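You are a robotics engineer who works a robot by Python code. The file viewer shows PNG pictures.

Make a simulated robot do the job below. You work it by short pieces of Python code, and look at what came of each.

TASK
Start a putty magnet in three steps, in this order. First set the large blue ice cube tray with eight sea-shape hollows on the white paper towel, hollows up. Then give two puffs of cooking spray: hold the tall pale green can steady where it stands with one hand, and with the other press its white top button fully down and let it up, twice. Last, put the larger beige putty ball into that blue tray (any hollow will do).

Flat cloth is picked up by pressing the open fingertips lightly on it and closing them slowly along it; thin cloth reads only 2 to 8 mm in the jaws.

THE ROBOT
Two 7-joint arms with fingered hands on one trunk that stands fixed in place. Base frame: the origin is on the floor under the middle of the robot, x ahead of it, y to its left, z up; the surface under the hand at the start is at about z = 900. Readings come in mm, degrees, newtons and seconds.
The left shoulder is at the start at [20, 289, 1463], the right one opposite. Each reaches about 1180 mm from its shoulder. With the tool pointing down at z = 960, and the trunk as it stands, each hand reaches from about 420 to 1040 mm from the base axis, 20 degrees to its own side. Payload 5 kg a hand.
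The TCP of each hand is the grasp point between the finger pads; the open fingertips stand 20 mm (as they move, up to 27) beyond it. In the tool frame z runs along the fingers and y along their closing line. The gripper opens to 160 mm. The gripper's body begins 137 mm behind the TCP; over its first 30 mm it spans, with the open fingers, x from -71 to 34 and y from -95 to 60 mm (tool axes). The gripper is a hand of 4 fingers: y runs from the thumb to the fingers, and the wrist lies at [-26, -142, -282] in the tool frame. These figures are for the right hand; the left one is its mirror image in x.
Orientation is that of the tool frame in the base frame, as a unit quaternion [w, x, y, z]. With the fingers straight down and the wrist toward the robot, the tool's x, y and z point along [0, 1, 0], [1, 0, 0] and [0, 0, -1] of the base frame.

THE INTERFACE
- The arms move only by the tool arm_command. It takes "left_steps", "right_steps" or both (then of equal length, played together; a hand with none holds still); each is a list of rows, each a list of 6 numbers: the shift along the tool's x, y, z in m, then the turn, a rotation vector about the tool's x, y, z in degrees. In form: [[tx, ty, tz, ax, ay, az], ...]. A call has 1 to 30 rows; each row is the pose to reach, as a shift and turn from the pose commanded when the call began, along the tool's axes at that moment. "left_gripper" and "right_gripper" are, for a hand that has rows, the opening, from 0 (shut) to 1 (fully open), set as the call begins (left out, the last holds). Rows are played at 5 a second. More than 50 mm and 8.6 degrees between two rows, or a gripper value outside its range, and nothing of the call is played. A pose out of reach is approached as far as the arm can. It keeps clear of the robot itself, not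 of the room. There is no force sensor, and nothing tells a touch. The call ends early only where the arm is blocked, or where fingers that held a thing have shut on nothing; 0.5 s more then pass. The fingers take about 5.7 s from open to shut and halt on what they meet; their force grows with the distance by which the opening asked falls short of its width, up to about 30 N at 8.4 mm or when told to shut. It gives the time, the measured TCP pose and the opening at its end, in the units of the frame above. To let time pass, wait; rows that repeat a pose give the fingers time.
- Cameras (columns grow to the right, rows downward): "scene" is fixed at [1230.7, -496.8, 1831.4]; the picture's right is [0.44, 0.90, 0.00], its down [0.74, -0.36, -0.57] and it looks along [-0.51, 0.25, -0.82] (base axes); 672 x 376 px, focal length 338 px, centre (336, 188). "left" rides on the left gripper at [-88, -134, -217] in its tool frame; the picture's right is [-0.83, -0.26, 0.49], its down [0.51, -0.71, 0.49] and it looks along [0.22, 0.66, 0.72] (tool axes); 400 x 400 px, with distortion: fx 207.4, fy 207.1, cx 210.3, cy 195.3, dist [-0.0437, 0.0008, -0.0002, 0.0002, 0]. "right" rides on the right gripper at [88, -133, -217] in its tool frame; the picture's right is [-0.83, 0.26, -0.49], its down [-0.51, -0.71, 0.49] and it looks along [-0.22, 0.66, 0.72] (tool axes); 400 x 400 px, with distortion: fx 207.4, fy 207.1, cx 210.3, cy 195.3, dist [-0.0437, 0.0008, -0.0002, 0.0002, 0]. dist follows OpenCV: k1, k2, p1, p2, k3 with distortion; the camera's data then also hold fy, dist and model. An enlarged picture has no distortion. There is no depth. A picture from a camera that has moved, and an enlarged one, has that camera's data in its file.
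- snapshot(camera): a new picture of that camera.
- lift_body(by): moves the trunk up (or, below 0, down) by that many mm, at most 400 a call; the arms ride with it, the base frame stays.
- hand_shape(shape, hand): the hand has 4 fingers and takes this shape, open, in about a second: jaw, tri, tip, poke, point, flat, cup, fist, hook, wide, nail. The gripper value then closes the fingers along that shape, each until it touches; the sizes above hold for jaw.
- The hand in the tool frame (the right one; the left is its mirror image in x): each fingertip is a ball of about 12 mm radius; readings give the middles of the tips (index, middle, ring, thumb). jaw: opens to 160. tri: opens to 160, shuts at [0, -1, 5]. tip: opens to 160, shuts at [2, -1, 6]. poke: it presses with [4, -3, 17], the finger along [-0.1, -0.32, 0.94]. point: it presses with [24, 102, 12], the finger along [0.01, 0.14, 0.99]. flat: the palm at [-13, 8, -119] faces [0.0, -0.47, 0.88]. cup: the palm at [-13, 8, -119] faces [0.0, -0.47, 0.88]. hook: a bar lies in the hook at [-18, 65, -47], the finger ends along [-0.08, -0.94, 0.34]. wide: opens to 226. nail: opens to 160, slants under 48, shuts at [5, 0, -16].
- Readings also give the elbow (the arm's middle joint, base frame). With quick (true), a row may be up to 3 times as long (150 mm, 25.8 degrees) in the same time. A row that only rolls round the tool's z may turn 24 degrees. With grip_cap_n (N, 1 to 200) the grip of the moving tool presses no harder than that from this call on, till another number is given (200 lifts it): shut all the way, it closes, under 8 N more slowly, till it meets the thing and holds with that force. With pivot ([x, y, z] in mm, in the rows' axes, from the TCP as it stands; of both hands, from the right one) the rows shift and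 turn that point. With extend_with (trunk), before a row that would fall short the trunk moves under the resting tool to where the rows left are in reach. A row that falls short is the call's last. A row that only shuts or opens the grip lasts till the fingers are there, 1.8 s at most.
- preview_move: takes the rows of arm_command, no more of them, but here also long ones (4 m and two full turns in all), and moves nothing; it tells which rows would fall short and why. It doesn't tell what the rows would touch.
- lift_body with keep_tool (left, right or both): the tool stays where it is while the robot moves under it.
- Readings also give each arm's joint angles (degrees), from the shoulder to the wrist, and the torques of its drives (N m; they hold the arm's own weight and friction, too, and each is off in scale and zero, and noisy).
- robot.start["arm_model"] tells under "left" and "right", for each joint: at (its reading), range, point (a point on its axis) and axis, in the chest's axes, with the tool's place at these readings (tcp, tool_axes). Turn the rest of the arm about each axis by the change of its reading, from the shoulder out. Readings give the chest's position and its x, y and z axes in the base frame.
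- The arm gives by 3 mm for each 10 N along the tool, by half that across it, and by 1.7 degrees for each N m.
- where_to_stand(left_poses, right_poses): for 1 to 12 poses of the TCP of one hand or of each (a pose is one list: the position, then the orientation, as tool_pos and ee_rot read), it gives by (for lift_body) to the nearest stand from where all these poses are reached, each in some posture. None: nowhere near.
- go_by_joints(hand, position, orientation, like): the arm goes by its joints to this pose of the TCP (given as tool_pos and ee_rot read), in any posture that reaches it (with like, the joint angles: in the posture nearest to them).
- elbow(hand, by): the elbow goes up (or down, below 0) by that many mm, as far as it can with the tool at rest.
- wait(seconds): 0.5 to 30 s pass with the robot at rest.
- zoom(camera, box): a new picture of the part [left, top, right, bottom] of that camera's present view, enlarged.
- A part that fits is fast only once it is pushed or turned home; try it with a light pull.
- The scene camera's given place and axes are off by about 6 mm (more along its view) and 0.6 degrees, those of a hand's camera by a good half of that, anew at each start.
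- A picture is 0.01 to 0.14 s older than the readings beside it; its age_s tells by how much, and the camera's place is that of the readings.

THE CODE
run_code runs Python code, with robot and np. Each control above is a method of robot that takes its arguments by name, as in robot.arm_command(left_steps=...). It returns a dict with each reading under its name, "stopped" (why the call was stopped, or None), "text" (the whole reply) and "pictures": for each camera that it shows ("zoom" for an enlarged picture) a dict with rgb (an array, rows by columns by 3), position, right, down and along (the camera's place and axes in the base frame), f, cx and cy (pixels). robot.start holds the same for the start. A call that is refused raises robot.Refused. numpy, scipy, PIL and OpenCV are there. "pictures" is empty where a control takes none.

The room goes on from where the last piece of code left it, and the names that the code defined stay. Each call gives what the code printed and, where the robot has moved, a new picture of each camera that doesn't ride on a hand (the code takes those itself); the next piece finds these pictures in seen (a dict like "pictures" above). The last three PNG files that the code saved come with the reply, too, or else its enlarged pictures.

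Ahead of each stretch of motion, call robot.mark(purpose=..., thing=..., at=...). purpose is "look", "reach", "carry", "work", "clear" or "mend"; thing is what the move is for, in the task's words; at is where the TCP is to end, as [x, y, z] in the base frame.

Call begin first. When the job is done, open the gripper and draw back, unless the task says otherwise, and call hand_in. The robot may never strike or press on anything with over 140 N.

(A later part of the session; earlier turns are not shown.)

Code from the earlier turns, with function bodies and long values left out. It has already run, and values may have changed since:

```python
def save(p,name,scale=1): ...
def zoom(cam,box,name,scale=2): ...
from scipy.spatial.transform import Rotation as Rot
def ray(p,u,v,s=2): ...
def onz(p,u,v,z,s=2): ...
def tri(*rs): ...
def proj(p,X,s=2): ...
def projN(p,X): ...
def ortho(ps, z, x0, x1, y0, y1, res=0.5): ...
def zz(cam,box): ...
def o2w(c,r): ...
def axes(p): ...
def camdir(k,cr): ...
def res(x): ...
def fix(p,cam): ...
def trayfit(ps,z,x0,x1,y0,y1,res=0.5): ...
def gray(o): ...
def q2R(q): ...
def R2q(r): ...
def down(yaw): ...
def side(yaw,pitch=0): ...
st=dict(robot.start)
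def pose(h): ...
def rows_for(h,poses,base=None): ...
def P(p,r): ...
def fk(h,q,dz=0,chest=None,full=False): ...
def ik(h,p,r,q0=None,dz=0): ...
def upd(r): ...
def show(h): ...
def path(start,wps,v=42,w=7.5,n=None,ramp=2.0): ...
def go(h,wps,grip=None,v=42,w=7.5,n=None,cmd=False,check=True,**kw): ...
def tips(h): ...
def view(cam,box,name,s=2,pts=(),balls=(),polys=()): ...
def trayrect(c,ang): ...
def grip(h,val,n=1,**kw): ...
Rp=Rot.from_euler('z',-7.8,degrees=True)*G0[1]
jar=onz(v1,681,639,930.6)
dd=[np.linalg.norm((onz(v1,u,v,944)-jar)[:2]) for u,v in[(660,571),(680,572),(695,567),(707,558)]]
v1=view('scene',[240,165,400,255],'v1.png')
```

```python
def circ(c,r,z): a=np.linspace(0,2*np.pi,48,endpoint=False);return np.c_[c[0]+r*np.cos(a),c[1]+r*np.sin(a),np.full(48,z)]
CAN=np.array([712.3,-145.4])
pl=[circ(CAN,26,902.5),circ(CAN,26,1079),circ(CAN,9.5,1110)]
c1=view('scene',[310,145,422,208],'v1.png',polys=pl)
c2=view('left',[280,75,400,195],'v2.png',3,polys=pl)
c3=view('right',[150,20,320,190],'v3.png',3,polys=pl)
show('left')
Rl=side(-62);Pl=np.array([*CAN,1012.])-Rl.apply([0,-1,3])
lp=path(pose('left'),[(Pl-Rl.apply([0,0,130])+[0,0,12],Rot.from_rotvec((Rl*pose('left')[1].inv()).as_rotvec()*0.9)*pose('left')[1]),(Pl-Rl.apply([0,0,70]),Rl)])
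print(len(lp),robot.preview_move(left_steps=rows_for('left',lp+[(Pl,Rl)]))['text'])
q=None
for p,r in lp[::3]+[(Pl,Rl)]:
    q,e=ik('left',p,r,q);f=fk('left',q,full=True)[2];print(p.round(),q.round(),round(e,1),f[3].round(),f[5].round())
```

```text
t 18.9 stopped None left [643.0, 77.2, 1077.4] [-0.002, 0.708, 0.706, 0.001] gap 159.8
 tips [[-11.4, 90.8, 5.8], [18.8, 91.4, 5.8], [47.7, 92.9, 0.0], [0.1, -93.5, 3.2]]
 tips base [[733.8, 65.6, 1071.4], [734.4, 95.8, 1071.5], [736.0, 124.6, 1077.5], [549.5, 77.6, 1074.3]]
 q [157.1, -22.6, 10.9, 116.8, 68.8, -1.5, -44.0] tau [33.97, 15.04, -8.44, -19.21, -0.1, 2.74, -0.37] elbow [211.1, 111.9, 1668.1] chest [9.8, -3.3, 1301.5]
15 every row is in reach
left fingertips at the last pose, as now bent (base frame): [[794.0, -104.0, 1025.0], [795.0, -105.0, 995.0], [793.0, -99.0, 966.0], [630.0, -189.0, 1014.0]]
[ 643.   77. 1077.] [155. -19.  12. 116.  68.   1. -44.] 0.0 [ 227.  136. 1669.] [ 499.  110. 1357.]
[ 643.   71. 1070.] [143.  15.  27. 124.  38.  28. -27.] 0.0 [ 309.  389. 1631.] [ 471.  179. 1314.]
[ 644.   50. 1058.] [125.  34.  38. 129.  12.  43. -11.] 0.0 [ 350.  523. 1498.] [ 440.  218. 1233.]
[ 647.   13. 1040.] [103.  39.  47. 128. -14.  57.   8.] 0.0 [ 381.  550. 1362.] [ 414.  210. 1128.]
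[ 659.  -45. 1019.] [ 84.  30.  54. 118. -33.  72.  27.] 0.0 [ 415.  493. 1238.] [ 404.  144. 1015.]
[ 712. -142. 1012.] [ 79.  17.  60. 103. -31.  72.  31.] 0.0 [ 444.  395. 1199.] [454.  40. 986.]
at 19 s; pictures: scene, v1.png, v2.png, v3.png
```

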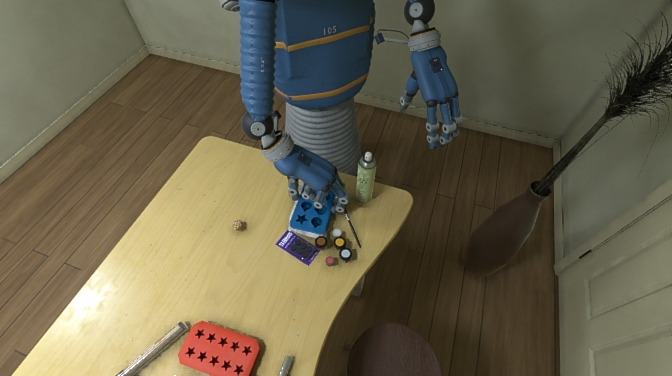

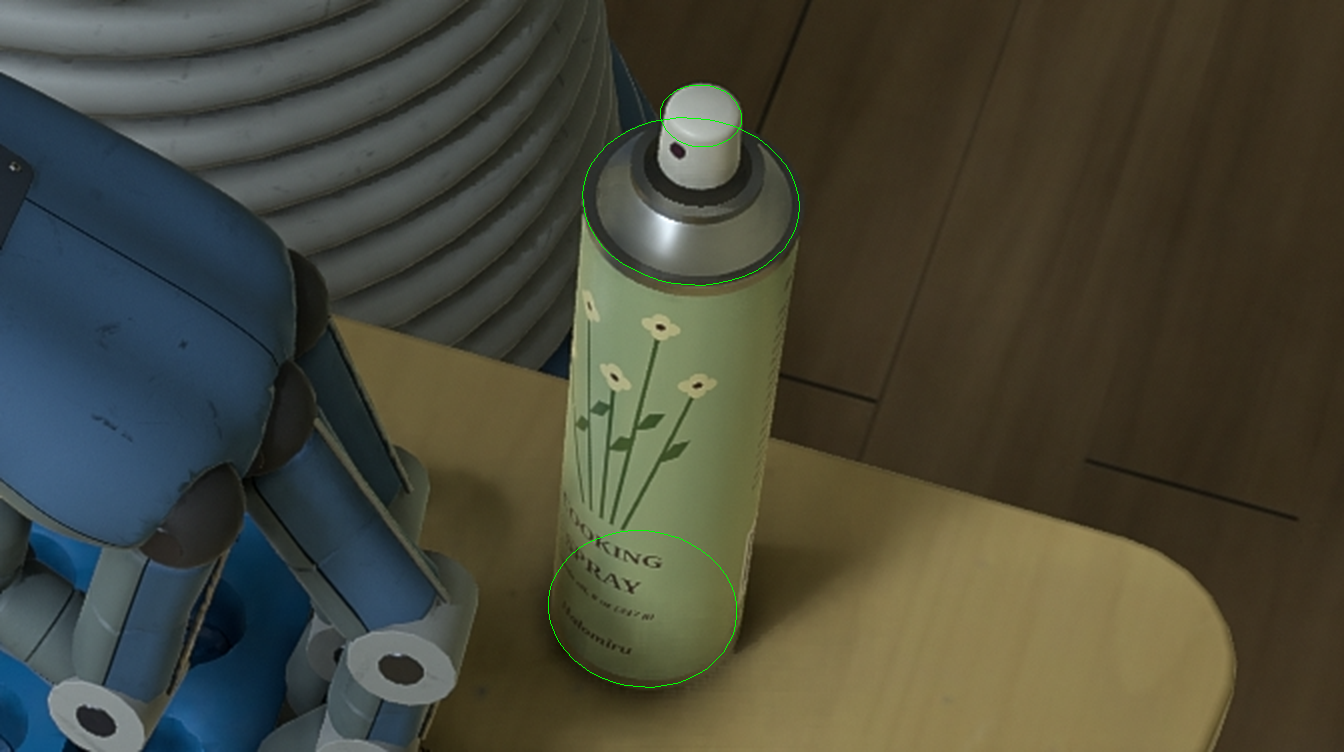

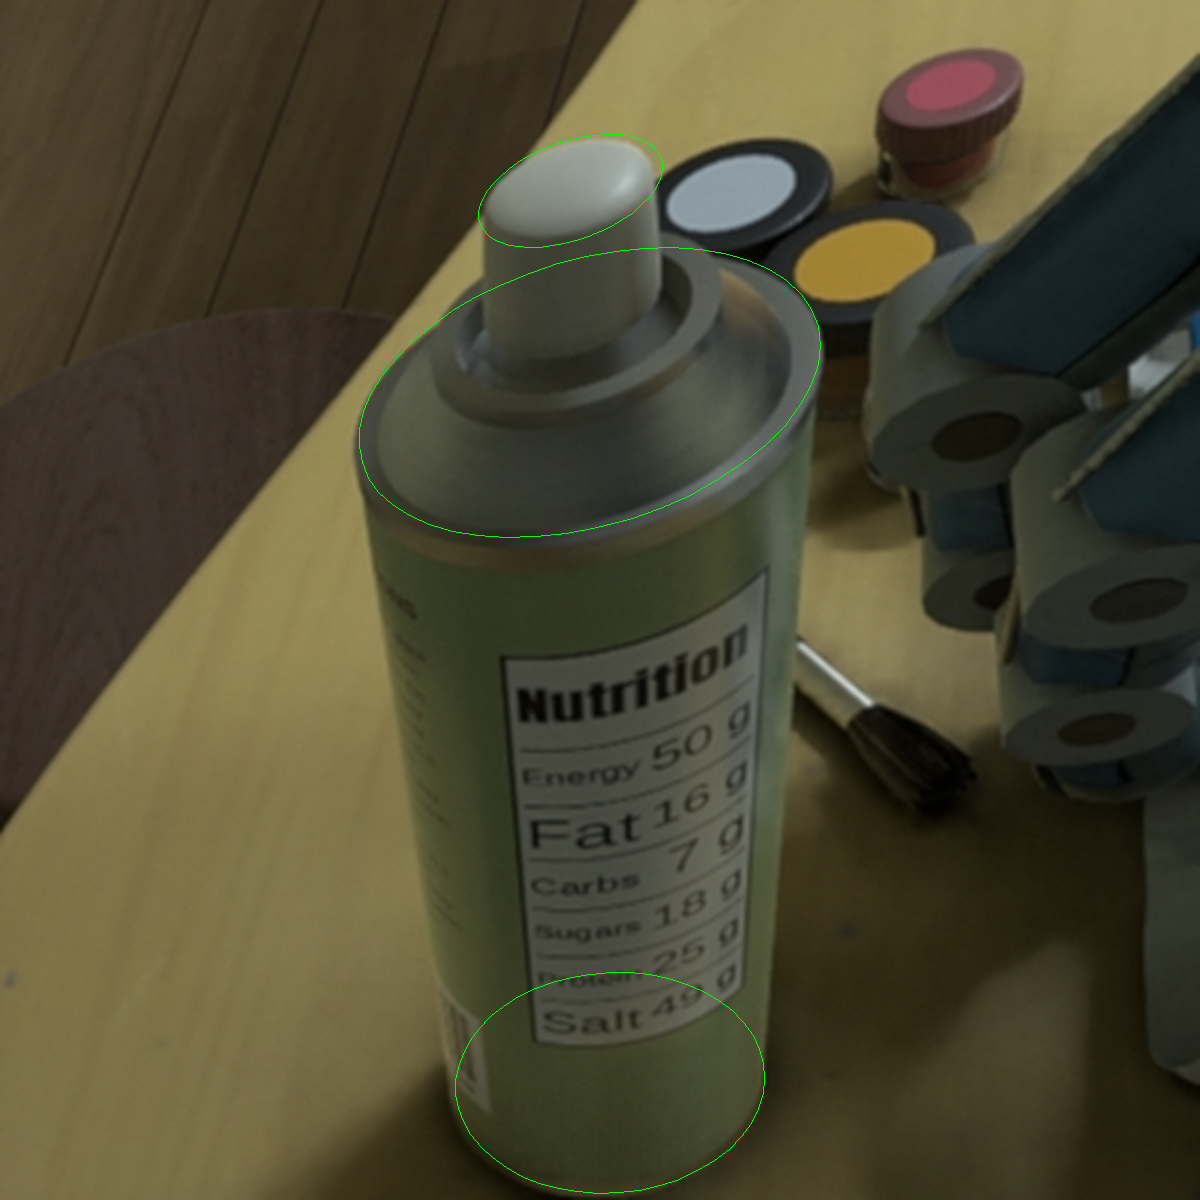

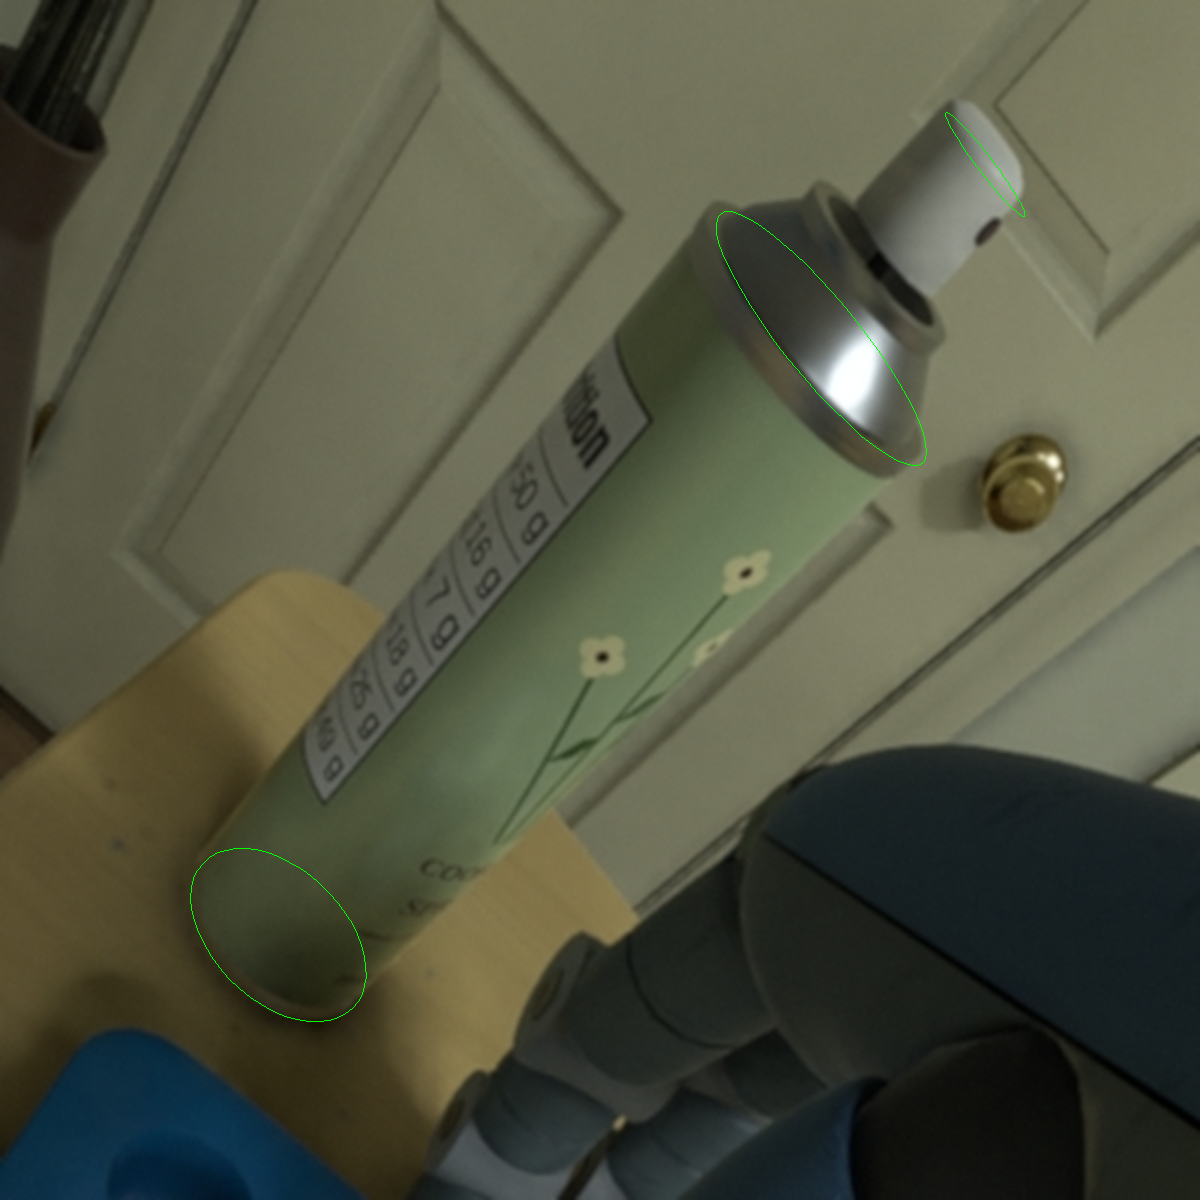

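```python
CAN=np.array([711.9,-145.0])
robot.mark(purpose='clear',thing='large blue ice cube tray',at=[681,-302,1010])
p0,r0=pose('right')
upd(robot.arm_command(right_steps=[[0]*6],right_gripper=0.82));show('right')
if st['right_finger_gap']>122:
    go('right',[([681,-302,1010],r0)],v=30)
v1=view('scene',[240,165,400,255],'v1.png')
v3=view('right',[60,160,300,400],'v3.png',3)
```

```text
t 20.5 stopped None right [680.4, -301.2, 934.5] [0.062, 0.34, 0.938, -0.021] gap 130.2
 tips [[15.6, 78.1, 6.4], [-14.9, 77.7, 6.0], [-45.2, -11.3, -87.2], [-0.8, -80.2, 3.9]]
 tips base [[719.2, -231.8, 926.3], [742.1, -251.5, 930.7], [698.7, -331.5, 1026.8], [630.0, -363.6, 930.5]]
 q [130.5, -2.9, -17.5, 106.8, -82.4, 41.4, 33.5] tau [45.95, -1.27, -4.82, -11.45, 1.71, 2.72, 0.02] elbow [379.9, -277.0, 1567.8] chest [9.7, -3.3, 1301.5]
5 rows
t 22.1 stopped None right [683.3, -302.3, 1010.2] [0.062, 0.341, 0.938, -0.02] gap 130.3
 tips [[15.6, 78.1, 6.4], [-14.9, 77.7, 6.0], [-45.2, -11.3, -87.2], [-0.8, -80.2, 3.9]]
 tips base [[722.2, -233.0, 1002.2], [745.1, -252.7, 1006.6], [701.4, -332.8, 1102.5], [632.8, -364.6, 1006.1]]
 q [137.7, -5.4, -19.8, 107.6, -90.6, 43.9, 43.7] tau [44.5, -0.7, -5.5, -13.94, 1.93, 2.33, 0.12] elbow [346.0, -258.7, 1610.1] chest [9.7, -3.3, 1301.5]
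at 22 s; pictures: scene, v1.png, v3.png
```

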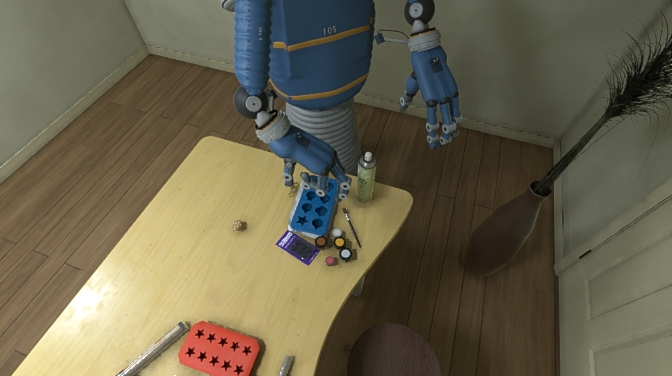

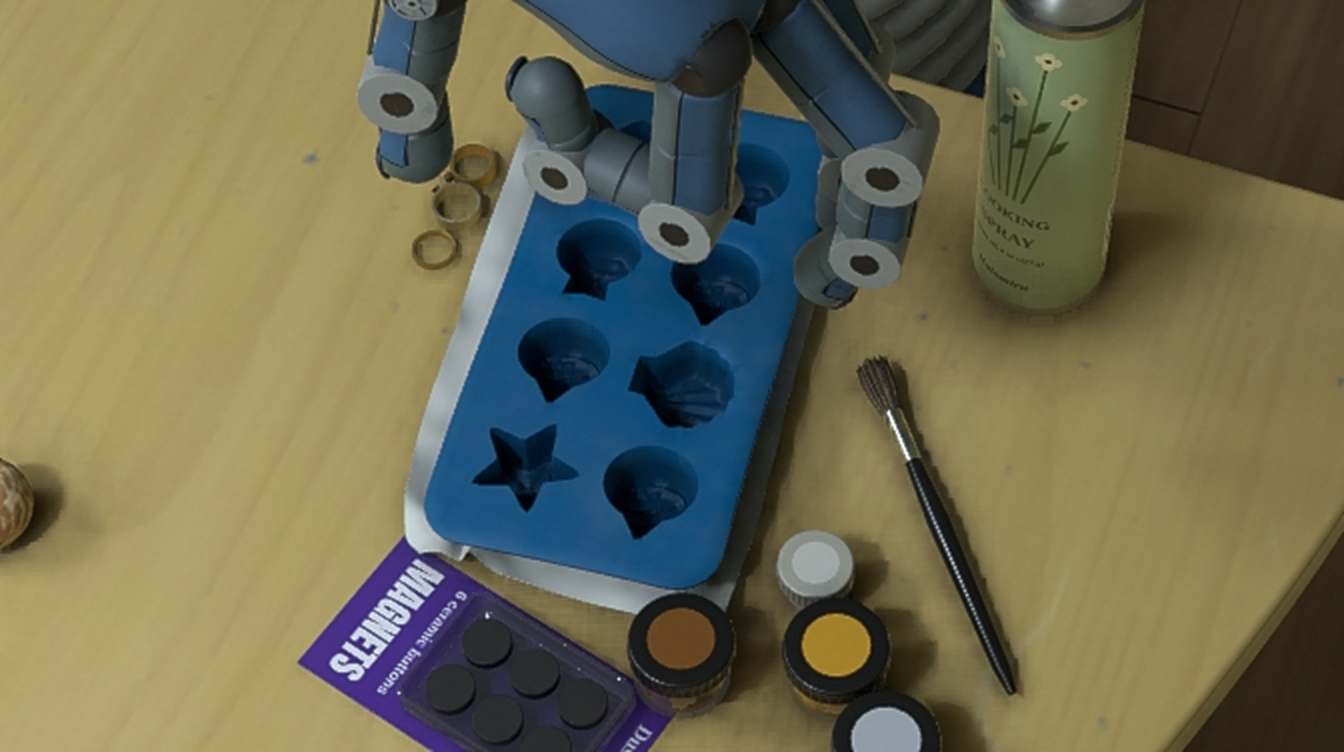

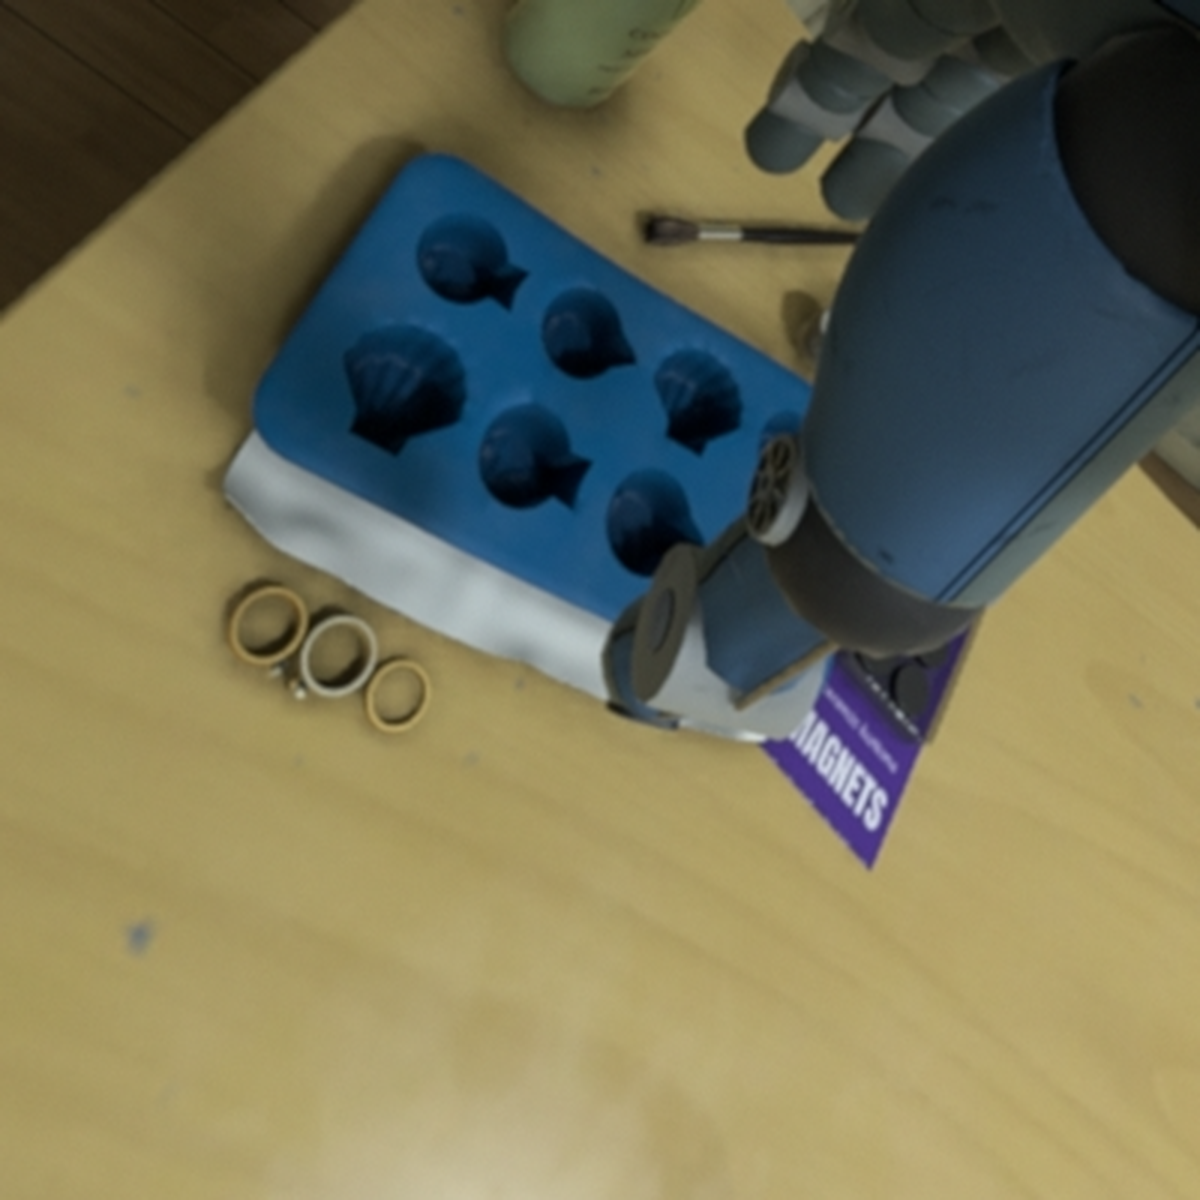

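```python
vt1,vt3=v1,v3
Rl=side(-60);Pl=np.array([*CAN,1012.])-Rl.apply([0,-1,3])
l0=pose('left')
lp=path(l0,[(Pl-Rl.apply([0,0,135])+[0,0,12],Rot.from_rotvec((Rl*l0[1].inv()).as_rotvec()*0.88)*l0[1]),(Pl-Rl.apply([0,0,70]),Rl),(Pl,Rl)],v=28,w=6.5,ramp=3)
Rb=down(45);TIP=np.array([4,-3,17.])
Pb=np.array([*CAN,1114.])-Rb.apply(TIP)
rp=path(pose('right'),[([692,-275,1115],Rb),(Pb+[-3,-25,32],Rb),(Pb+[0,0,22],Rb)],n=len(lp),ramp=3)
print(len(lp),Pb,robot.preview_move(left_steps=rows_for('left',lp),right_steps=rows_for('right',rp))['text'])
for (p,r),(p2,r2) in zip(lp,rp):
    t=p+r.apply([[-11,58,6],[19,58,6],[48,58,0],[0,-60,5]]);print(p.round(),(np.linalg.norm(t[:,:2]-CAN,axis=1)-38.3).round(),p2.round())
print(ik('right',Pb,Rb))
```

```text
21 [ 716.84974747 -145.70710678 1131.        ] every row is in reach
left fingertips at the last pose, as now bent (base frame): [[792.0, -101.0, 1025.0], [793.0, -101.0, 995.0], [791.0, -96.0, 966.0], [631.0, -191.0, 1014.0]]
right fingertips at the last pose, as now bent (base frame): [[760.0, -79.0, 1147.0], [781.0, -101.0, 1147.0], [739.0, -185.0, 1240.0], [659.0, -202.0, 1149.0]]
[ 643.   77. 1077.] [173. 203. 232. 218.] [ 683. -302. 1013.]
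[ 643.   77. 1075.] [173. 203. 233. 217.] [ 684. -302. 1020.]
[ 643.   76. 1073.] [173. 203. 233. 214.] [ 684. -301. 1032.]
[ 643.   74. 1070.] [173. 202. 231. 210.] [ 685. -300. 1046.]
[ 643.   70. 1066.] [171. 199. 228. 205.] [ 686. -297. 1060.]
[ 643.   66. 1063.] [169. 195. 224. 198.] [ 687. -293. 1074.]
[ 643.   60. 1059.] [165. 190. 218. 191.] [ 688. -289. 1087.]
[ 643.   53. 1055.] [160. 184. 210. 182.] [ 690. -283. 1100.]
[ 643.   44. 1051.] [155. 176. 200. 173.] [ 692. -277. 1113.]
[ 643.   34. 1047.] [148. 166. 189. 162.] [ 694. -268. 1124.]
[ 643.   23. 1042.] [139. 155. 175. 151.] [ 697. -257. 1132.]
[ 644.   11. 1037.] [130. 143. 161. 139.] [ 699. -245. 1140.]
[ 644.   -3. 1032.] [119. 129. 144. 127.] [ 702. -233. 1146.]
[ 644.  -18. 1026.] [107. 114. 126. 115.] [ 705. -220. 1152.]
[ 648.  -36. 1020.] [ 91.  95. 104. 100.] [ 708. -206. 1157.]
[ 662.  -59. 1015.] [71. 72. 78. 74.] [ 710. -193. 1160.]
[ 677.  -82. 1012.] [50. 50. 55. 51.] [ 713. -179. 1163.]
[ 691. -106. 1012.] [32. 32. 36. 33.] [ 715. -165. 1162.]
[ 702. -126. 1012.] [23. 23. 24. 23.] [ 716. -154. 1158.]
[ 709. -138. 1012.] [21. 21. 21. 21.] [ 717. -148. 1154.]
[ 711. -142. 1012.] [21. 21. 21. 21.] [ 717. -146. 1153.]
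(array([ 143.15294213,  -20.91442413,  -18.46290022,   96.48899103, -100.00365742,   51.17029947,   82.76449616]), np.float64(0.0027054678409474267))
at 22 s; pictures: scene
```

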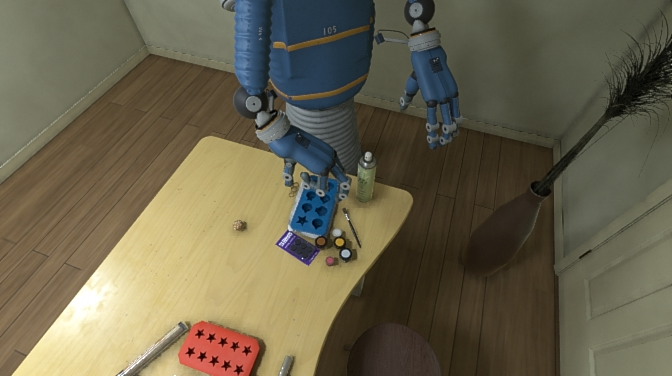

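```python
Rb=down(50);Pb=np.array([*CAN,1114.])-Rb.apply(TIP)
robot.mark(purpose='reach',thing='tall pale green can',at=Pl.round().tolist())
upd(robot.hand_shape(shape='poke',hand='right'));show('right')
l0=pose('left')
lp=path(l0,[(Pl-Rl.apply([0,0,135])+[0,0,12],Rot.from_rotvec((Rl*l0[1].inv()).as_rotvec()*0.88)*l0[1]),(Pl-Rl.apply([0,0,70]),Rl),(Pl,Rl)],v=28,w=6.5,ramp=3)
rp=path(pose('right'),[([692,-275,1115],Rb),(Pb+[-3,-25,32],Rb),(Pb+[0,0,22],Rb)],n=len(lp),ramp=3)
a=dict(left_steps=rows_for('left',lp),right_steps=rows_for('right',rp))
t=robot.preview_move(**a)['text'];print(t)
if 'every row is in reach' in t:
    upd(robot.arm_command(**a,left_gripper=0.55));show('left');show('right')
pl=[circ(CAN,26.3,902.5),circ(CAN,26.3,1078),circ(CAN,9.5,1111)]
c1=view('scene',[290,120,450,210],'v1.png',polys=pl,balls=list(tips('left'))+[tips('right')[0]])
c2=view('left',None,'v2.png',3,polys=pl,balls=list(tips('left'))+[tips('right')[0]])
c3=view('right',[100,170,300,370],'v3.png',3,polys=pl,balls=list(tips('left'))+[tips('right')[0]])
```

```text
t 23.7 stopped None right [681.1, -303.6, 1010.9] [0.064, 0.341, 0.938, -0.022] gap 0.1
 tips [[3.8, 7.9, 6.7], [-15.9, -4.9, -65.2], [-45.3, -10.6, -80.9], [17.7, -0.2, -60.6]]
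 tips base [[684.0, -295.7, 1003.8], [683.2, -311.9, 1077.6], [700.2, -333.7, 1097.1], [661.2, -287.3, 1068.6]]
 q [137.9, -5.5, -19.9, 107.7, -90.5, 43.7, 43.5] tau [43.25, -0.63, -5.34, -13.84, 1.93, 2.3, 0.06] elbow [343.3, -255.4, 1611.6] chest [9.4, -3.2, 1301.5]
every row is in reach
left fingertips at the last pose, as now bent (base frame): [[792.0, -101.0, 1024.0], [793.0, -101.0, 994.0], [791.0, -96.0, 965.0], [632.0, -191.0, 1013.0]]
right fingertips at the last pose, as now bent (base frame): [[720.0, -135.0, 1146.0], [727.0, -159.0, 1218.0], [745.0, -182.0, 1234.0], [705.0, -135.0, 1213.0]]
t 29.2 stopped None left [710.9, -142.4, 1013.7] [0.614, 0.353, 0.611, -0.354] gap 88.8
 tips [[-9.9, 55.9, 7.8], [18.8, 55.6, 5.8], [48.5, 56.8, -0.5], [0.0, -58.0, 5.3]]
 tips base [[763.2, -121.2, 1023.7], [762.0, -119.7, 995.0], [760.0, -113.7, 965.2], [663.3, -176.0, 1013.7]]
 q [76.4, 17.8, 62.4, 104.4, -31.3, 74.3, 27.6] tau [43.19, -0.84, 21.29, 1.07, -5.27, 2.73, -0.92] elbow [439.0, 394.5, 1183.2] chest [10.0, -0.6, 1302.5]
t 29.2 stopped None right [718.8, -143.9, 1152.2] [-0.001, 0.34, 0.94, 0.002] gap 0.1
 tips [[5.4, 1.3, 5.1], [-15.8, -5.0, -74.4], [-45.3, -11.4, -86.1], [10.5, -6.6, -63.8]]
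 tips base [[715.5, -139.4, 1147.1], [727.8, -158.2, 1226.5], [746.4, -182.0, 1238.1], [706.5, -142.5, 1216.0]]
 q [147.0, -12.1, -9.9, 95.3, -112.8, 46.8, 84.8] tau [44.74, 6.97, -5.51, -18.45, 2.54, 0.66, 0.04] elbow [287.6, -201.9, 1652.6] chest [10.0, -0.6, 1302.5]
at 29 s; pictures: scene, v1.png, v2.png, v3.png
```

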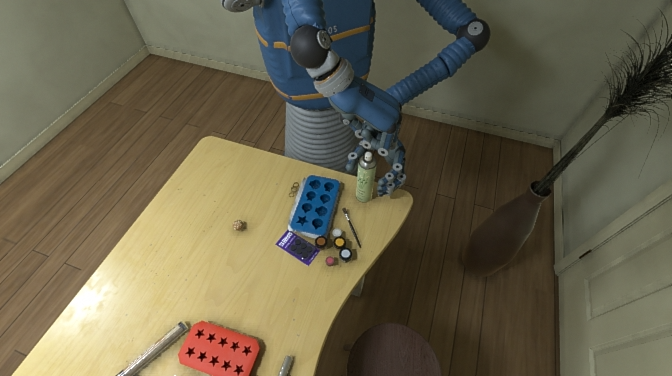

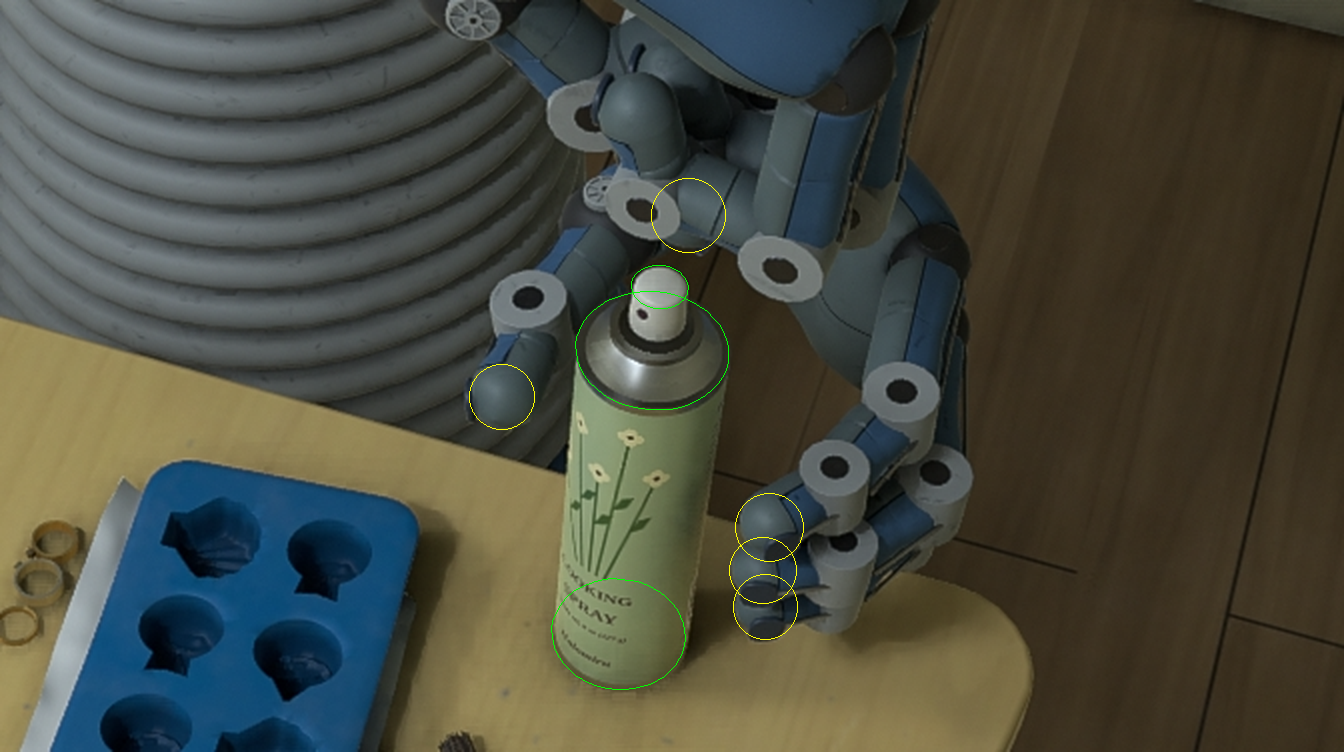

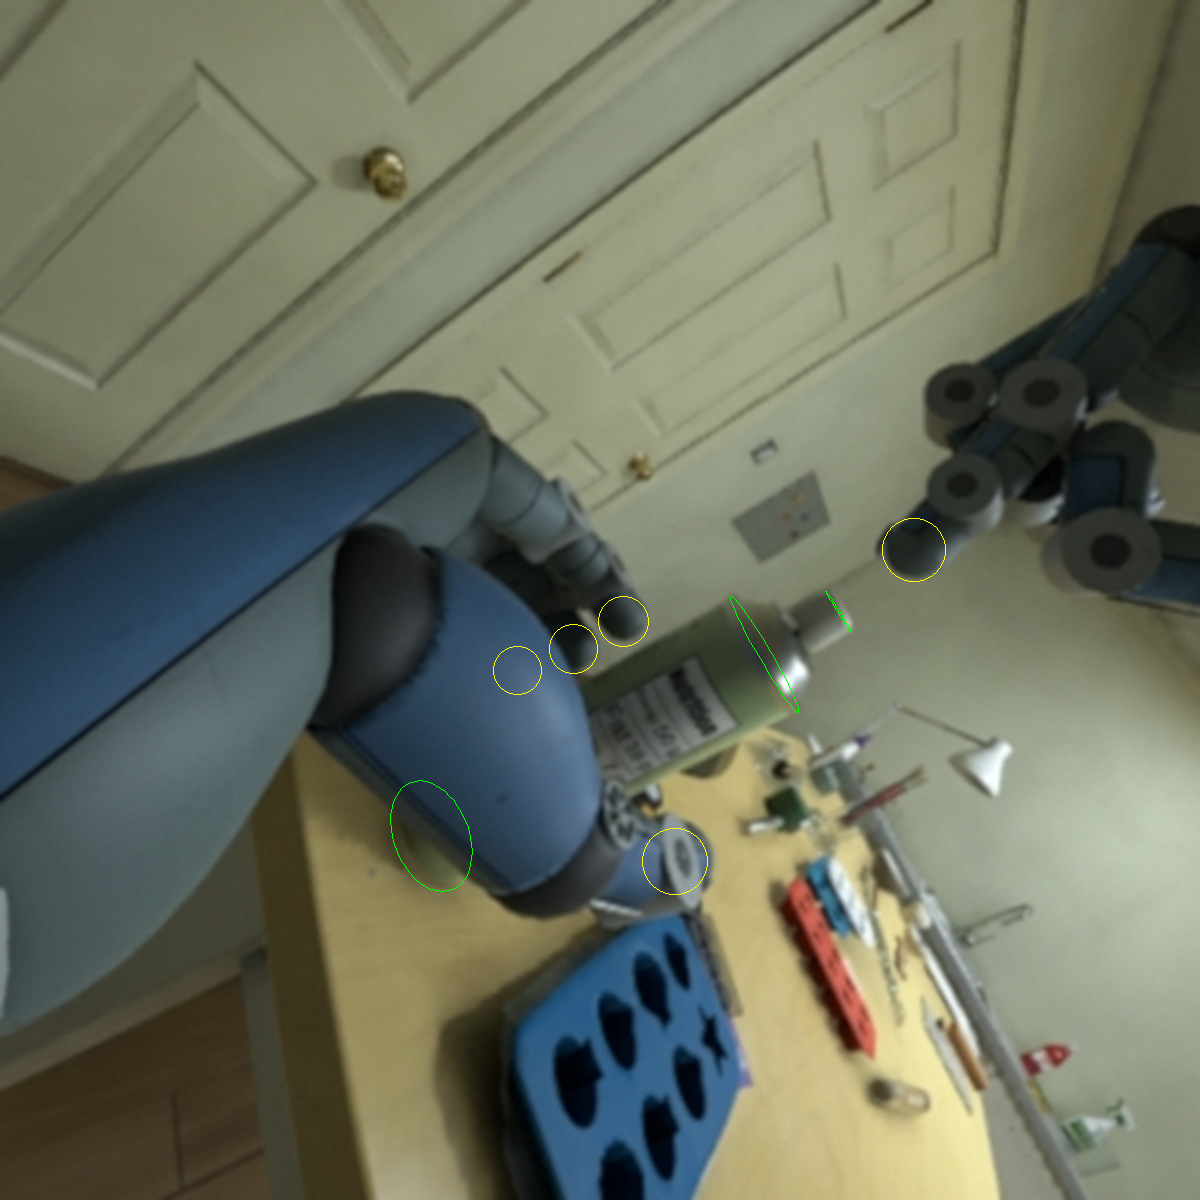

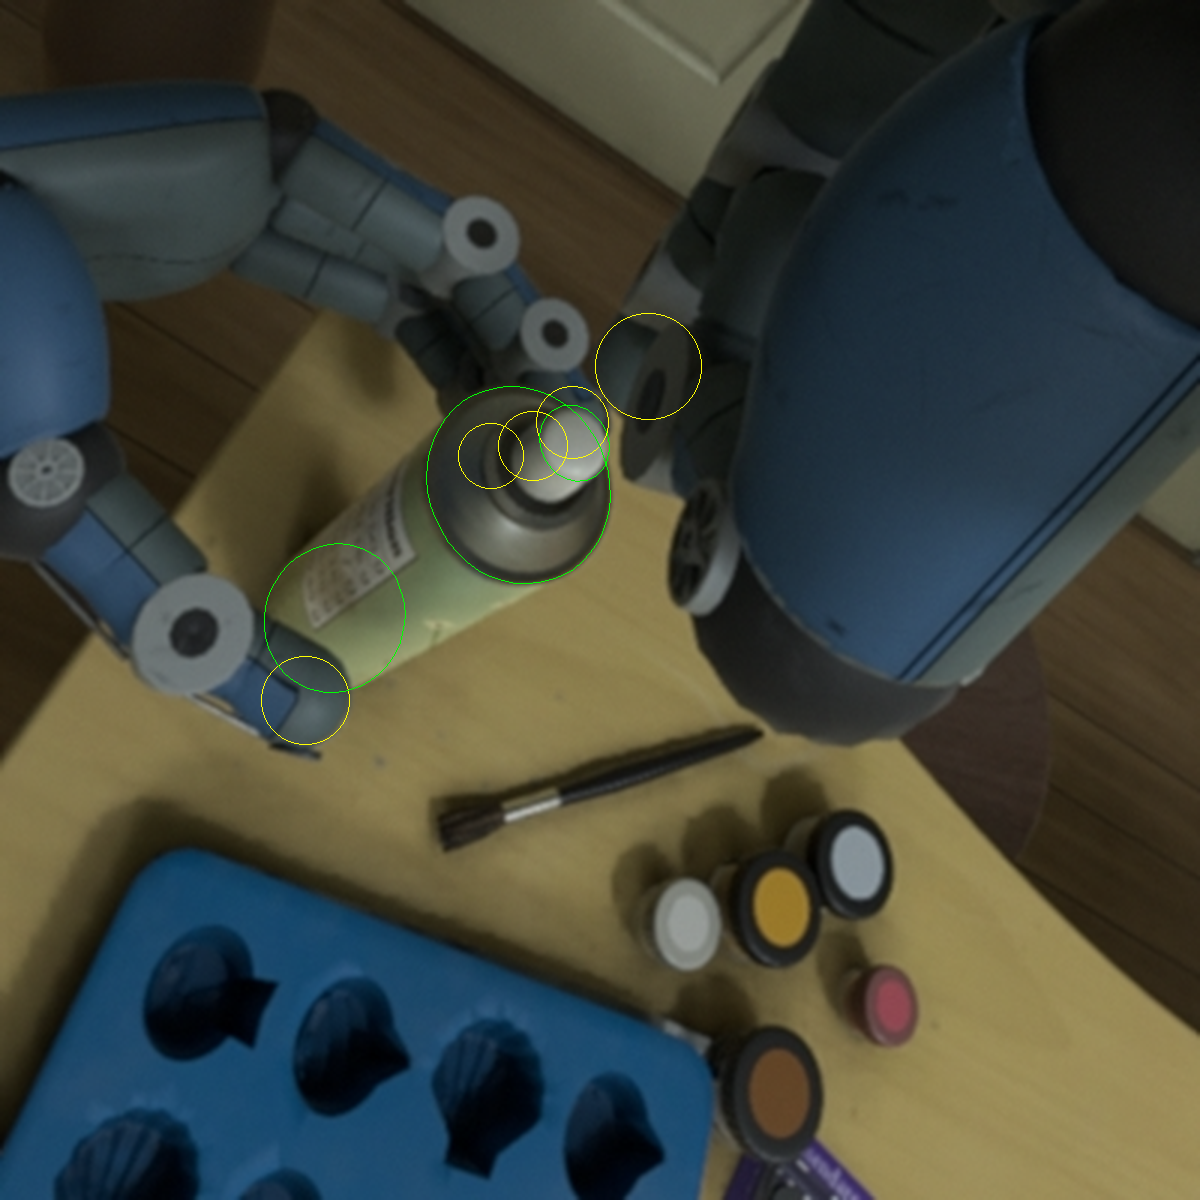

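```python
BL=[245,175,315,245]
b0=view('left',BL,'b0.png',2,polys=pl[1:])
robot.mark(purpose='work',thing='tall pale green can',at=Pl.round().tolist())
grip('left',0.0,grip_cap_n=12)
c1=view('scene',[290,120,450,210],'v1.png',polys=pl,balls=list(tips('left')))
b1=view('left',BL,'b1.png',2,polys=pl[1:],balls=[tips('right')[0]])
show('right')
```

```text
t 31.5 stopped None left [711.1, -142.9, 1013.6] [0.614, 0.354, 0.61, -0.354] gap 46.3
 tips [[-10.3, 33.4, 6.6], [19.6, 34.2, 5.5], [48.0, 34.2, -0.1], [-0.1, -40.4, 4.9]]
 tips base [[743.3, -131.9, 1024.0], [743.6, -130.7, 994.1], [740.9, -125.9, 965.7], [678.5, -167.3, 1013.6]]
 q [76.3, 17.8, 62.4, 104.2, -31.6, 74.2, 27.7] tau [42.79, -1.5, 22.6, 1.72, -5.66, 2.9, -0.86] elbow [441.4, 397.6, 1184.5] chest [10.2, -0.6, 1302.4]
t 31.5 stopped None right [718.9, -143.9, 1152.1] [0.0, 0.34, 0.94, 0.002] gap 0.1
 tips [[5.4, 1.3, 5.1], [-15.8, -5.0, -74.4], [-45.3, -11.4, -86.1], [10.5, -6.6, -63.8]]
 tips base [[715.6, -139.4, 1147.0], [727.7, -158.1, 1226.5], [746.3, -182.0, 1238.1], [706.5, -142.5, 1215.9]]
 q [147.0, -12.1, -9.9, 95.3, -112.8, 46.8, 84.8] tau [44.8, 7.0, -5.36, -18.19, 2.47, 0.6, 0.0] elbow [287.3, -197.7, 1656.2] chest [10.2, -0.6, 1302.4]
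at 32 s; pictures: scene, b0.png, v1.png, b1.png
```

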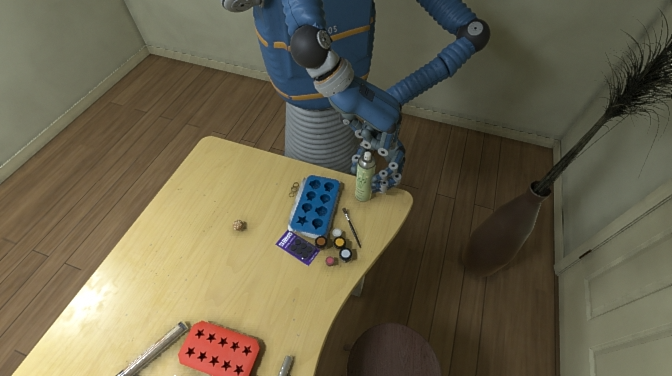

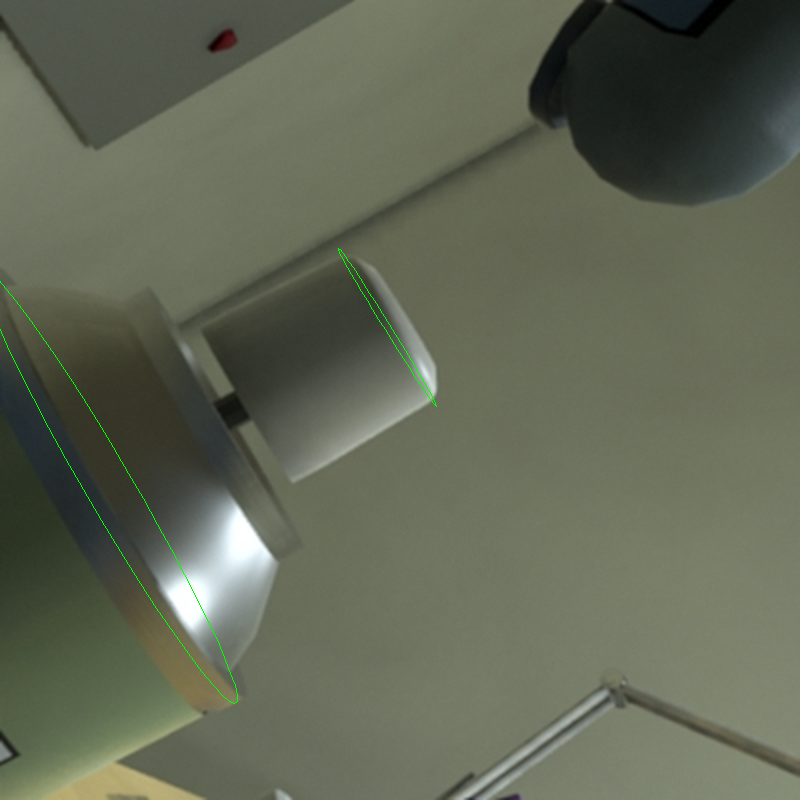

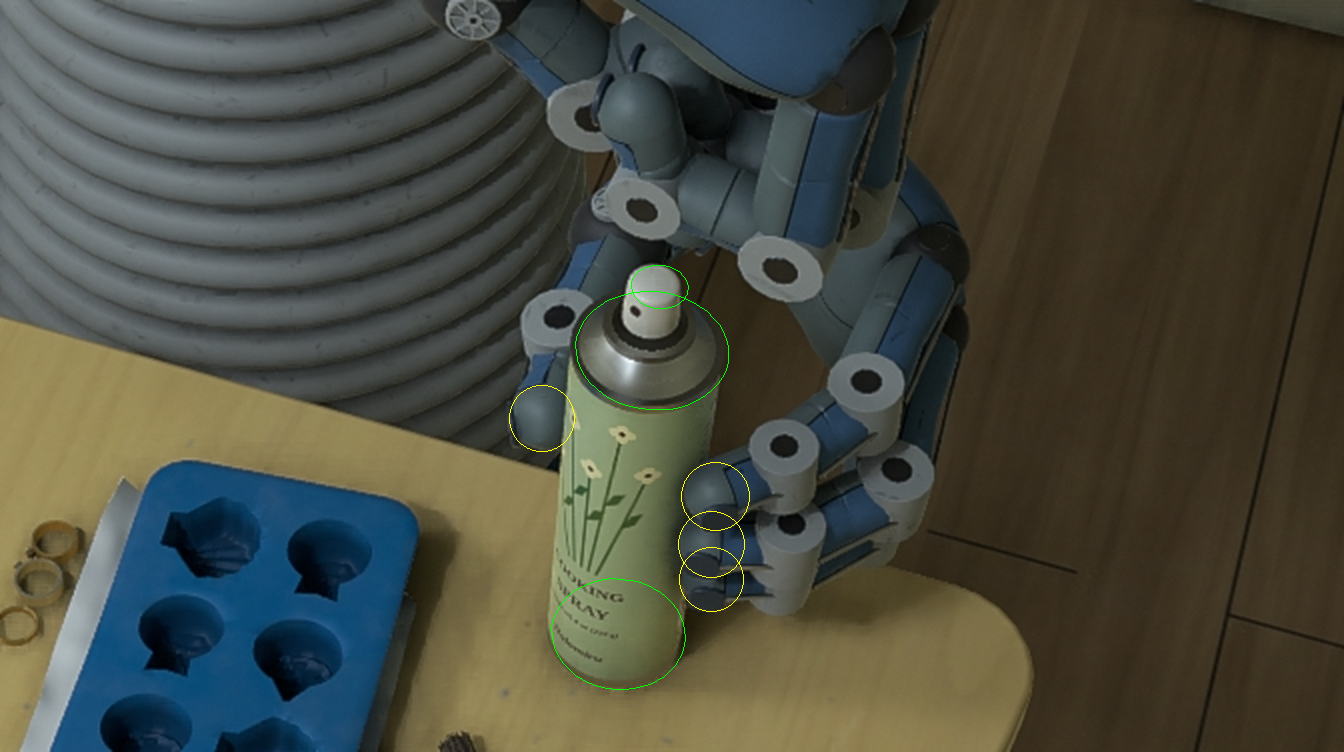

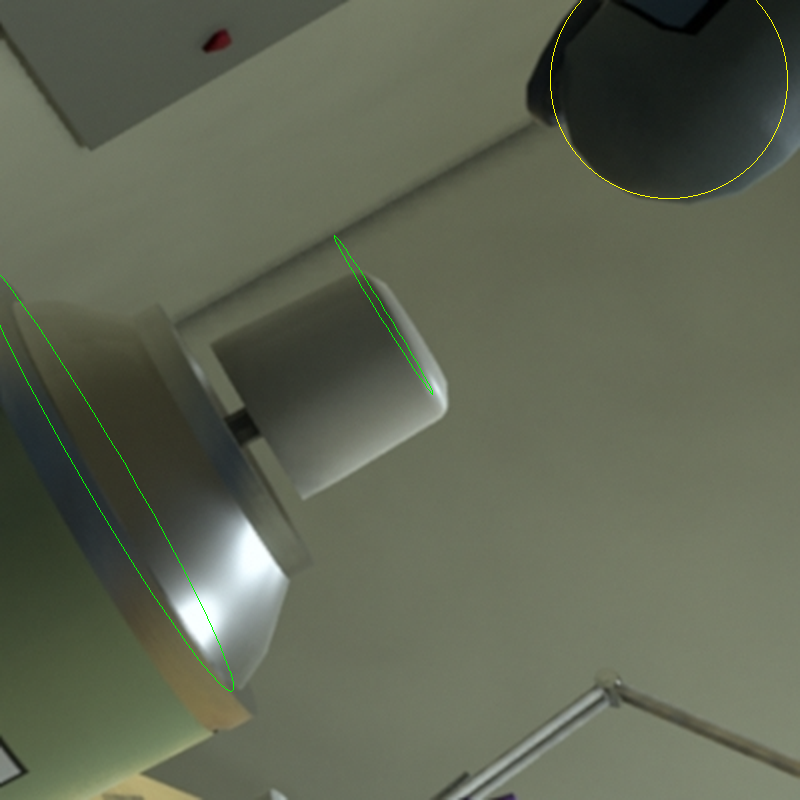

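```python
B,e=tri(ray(c1,655,283),ray(b1,414,331));print(B,e)
Pb=np.array([B[0],B[1],1114.5])-Rb.apply([5.4,4.0,18.5]);print(Pb)
tau0=np.array(st['right_joint torques'])
if np.linalg.norm(B[:2]-CAN)<5:
    robot.mark(purpose='work',thing='white top button',at=(Pb-[0,0,10]).round().tolist())
    b=pose('right')
    ps=[((b[0]+Pb)/2+[0,0,4],Rb)]+[(Pb+[0,0,d],Rb) for d in (7,2,-2,-6,-10)]
    upd(robot.arm_command(right_steps=rows_for('right',ps)));show('right');show('left')
print(np.array(st['right_joint torques'])-tau0)
b2=view('left',BL,'b2.png',2)
c1=view('scene',[290,120,450,210],'v1.png')
c3=view('right',[160,195,250,285],'v3.png',2)
```

```text
[ 710.6 -147.  1112.8] [0.6, 0.6]
[ 712.16548955 -153.53523086 1133.        ]
t 33.2 stopped None right [711.6, -152.3, 1128.8] [-0.003, 0.345, 0.939, 0.001] gap 0.1
 tips [[5.5, -0.5, 4.3], [-15.8, -5.0, -74.4], [-45.3, -11.4, -86.1], [10.5, -6.6, -63.8]]
 tips base [[707.1, -149.1, 1124.5], [720.8, -166.6, 1203.1], [739.2, -190.7, 1214.6], [699.6, -150.8, 1192.7]]
 q [145.9, -11.2, -9.6, 97.3, -110.9, 44.9, 81.6] tau [38.85, 5.66, -5.54, -13.72, 1.27, -0.02, -0.38] elbow [294.9, -208.3, 1649.3] chest [9.3, -0.2, 1301.8]
t 33.2 stopped None left [711.0, -142.8, 1013.7] [0.614, 0.353, 0.611, -0.355] gap 45.7
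 tips [[-10.3, 33.4, 6.6], [19.6, 34.2, 5.5], [48.0, 34.2, -0.1], [-0.1, -40.4, 4.9]]
 tips base [[743.2, -131.8, 1024.0], [743.4, -130.6, 994.1], [740.7, -125.9, 965.7], [678.4, -167.2, 1013.8]]
 q [76.3, 17.8, 62.4, 104.1, -31.5, 74.1, 27.8] tau [44.48, -0.74, 21.72, 1.66, -5.57, 3.08, -0.86] elbow [441.4, 397.6, 1184.5] chest [9.3, -0.2, 1301.8]
[-5.95 -1.34 -0.18  4.47 -1.2  -0.62 -0.38]
at 33 s; pictures: scene, b2.png, v1.png, v3.png
```

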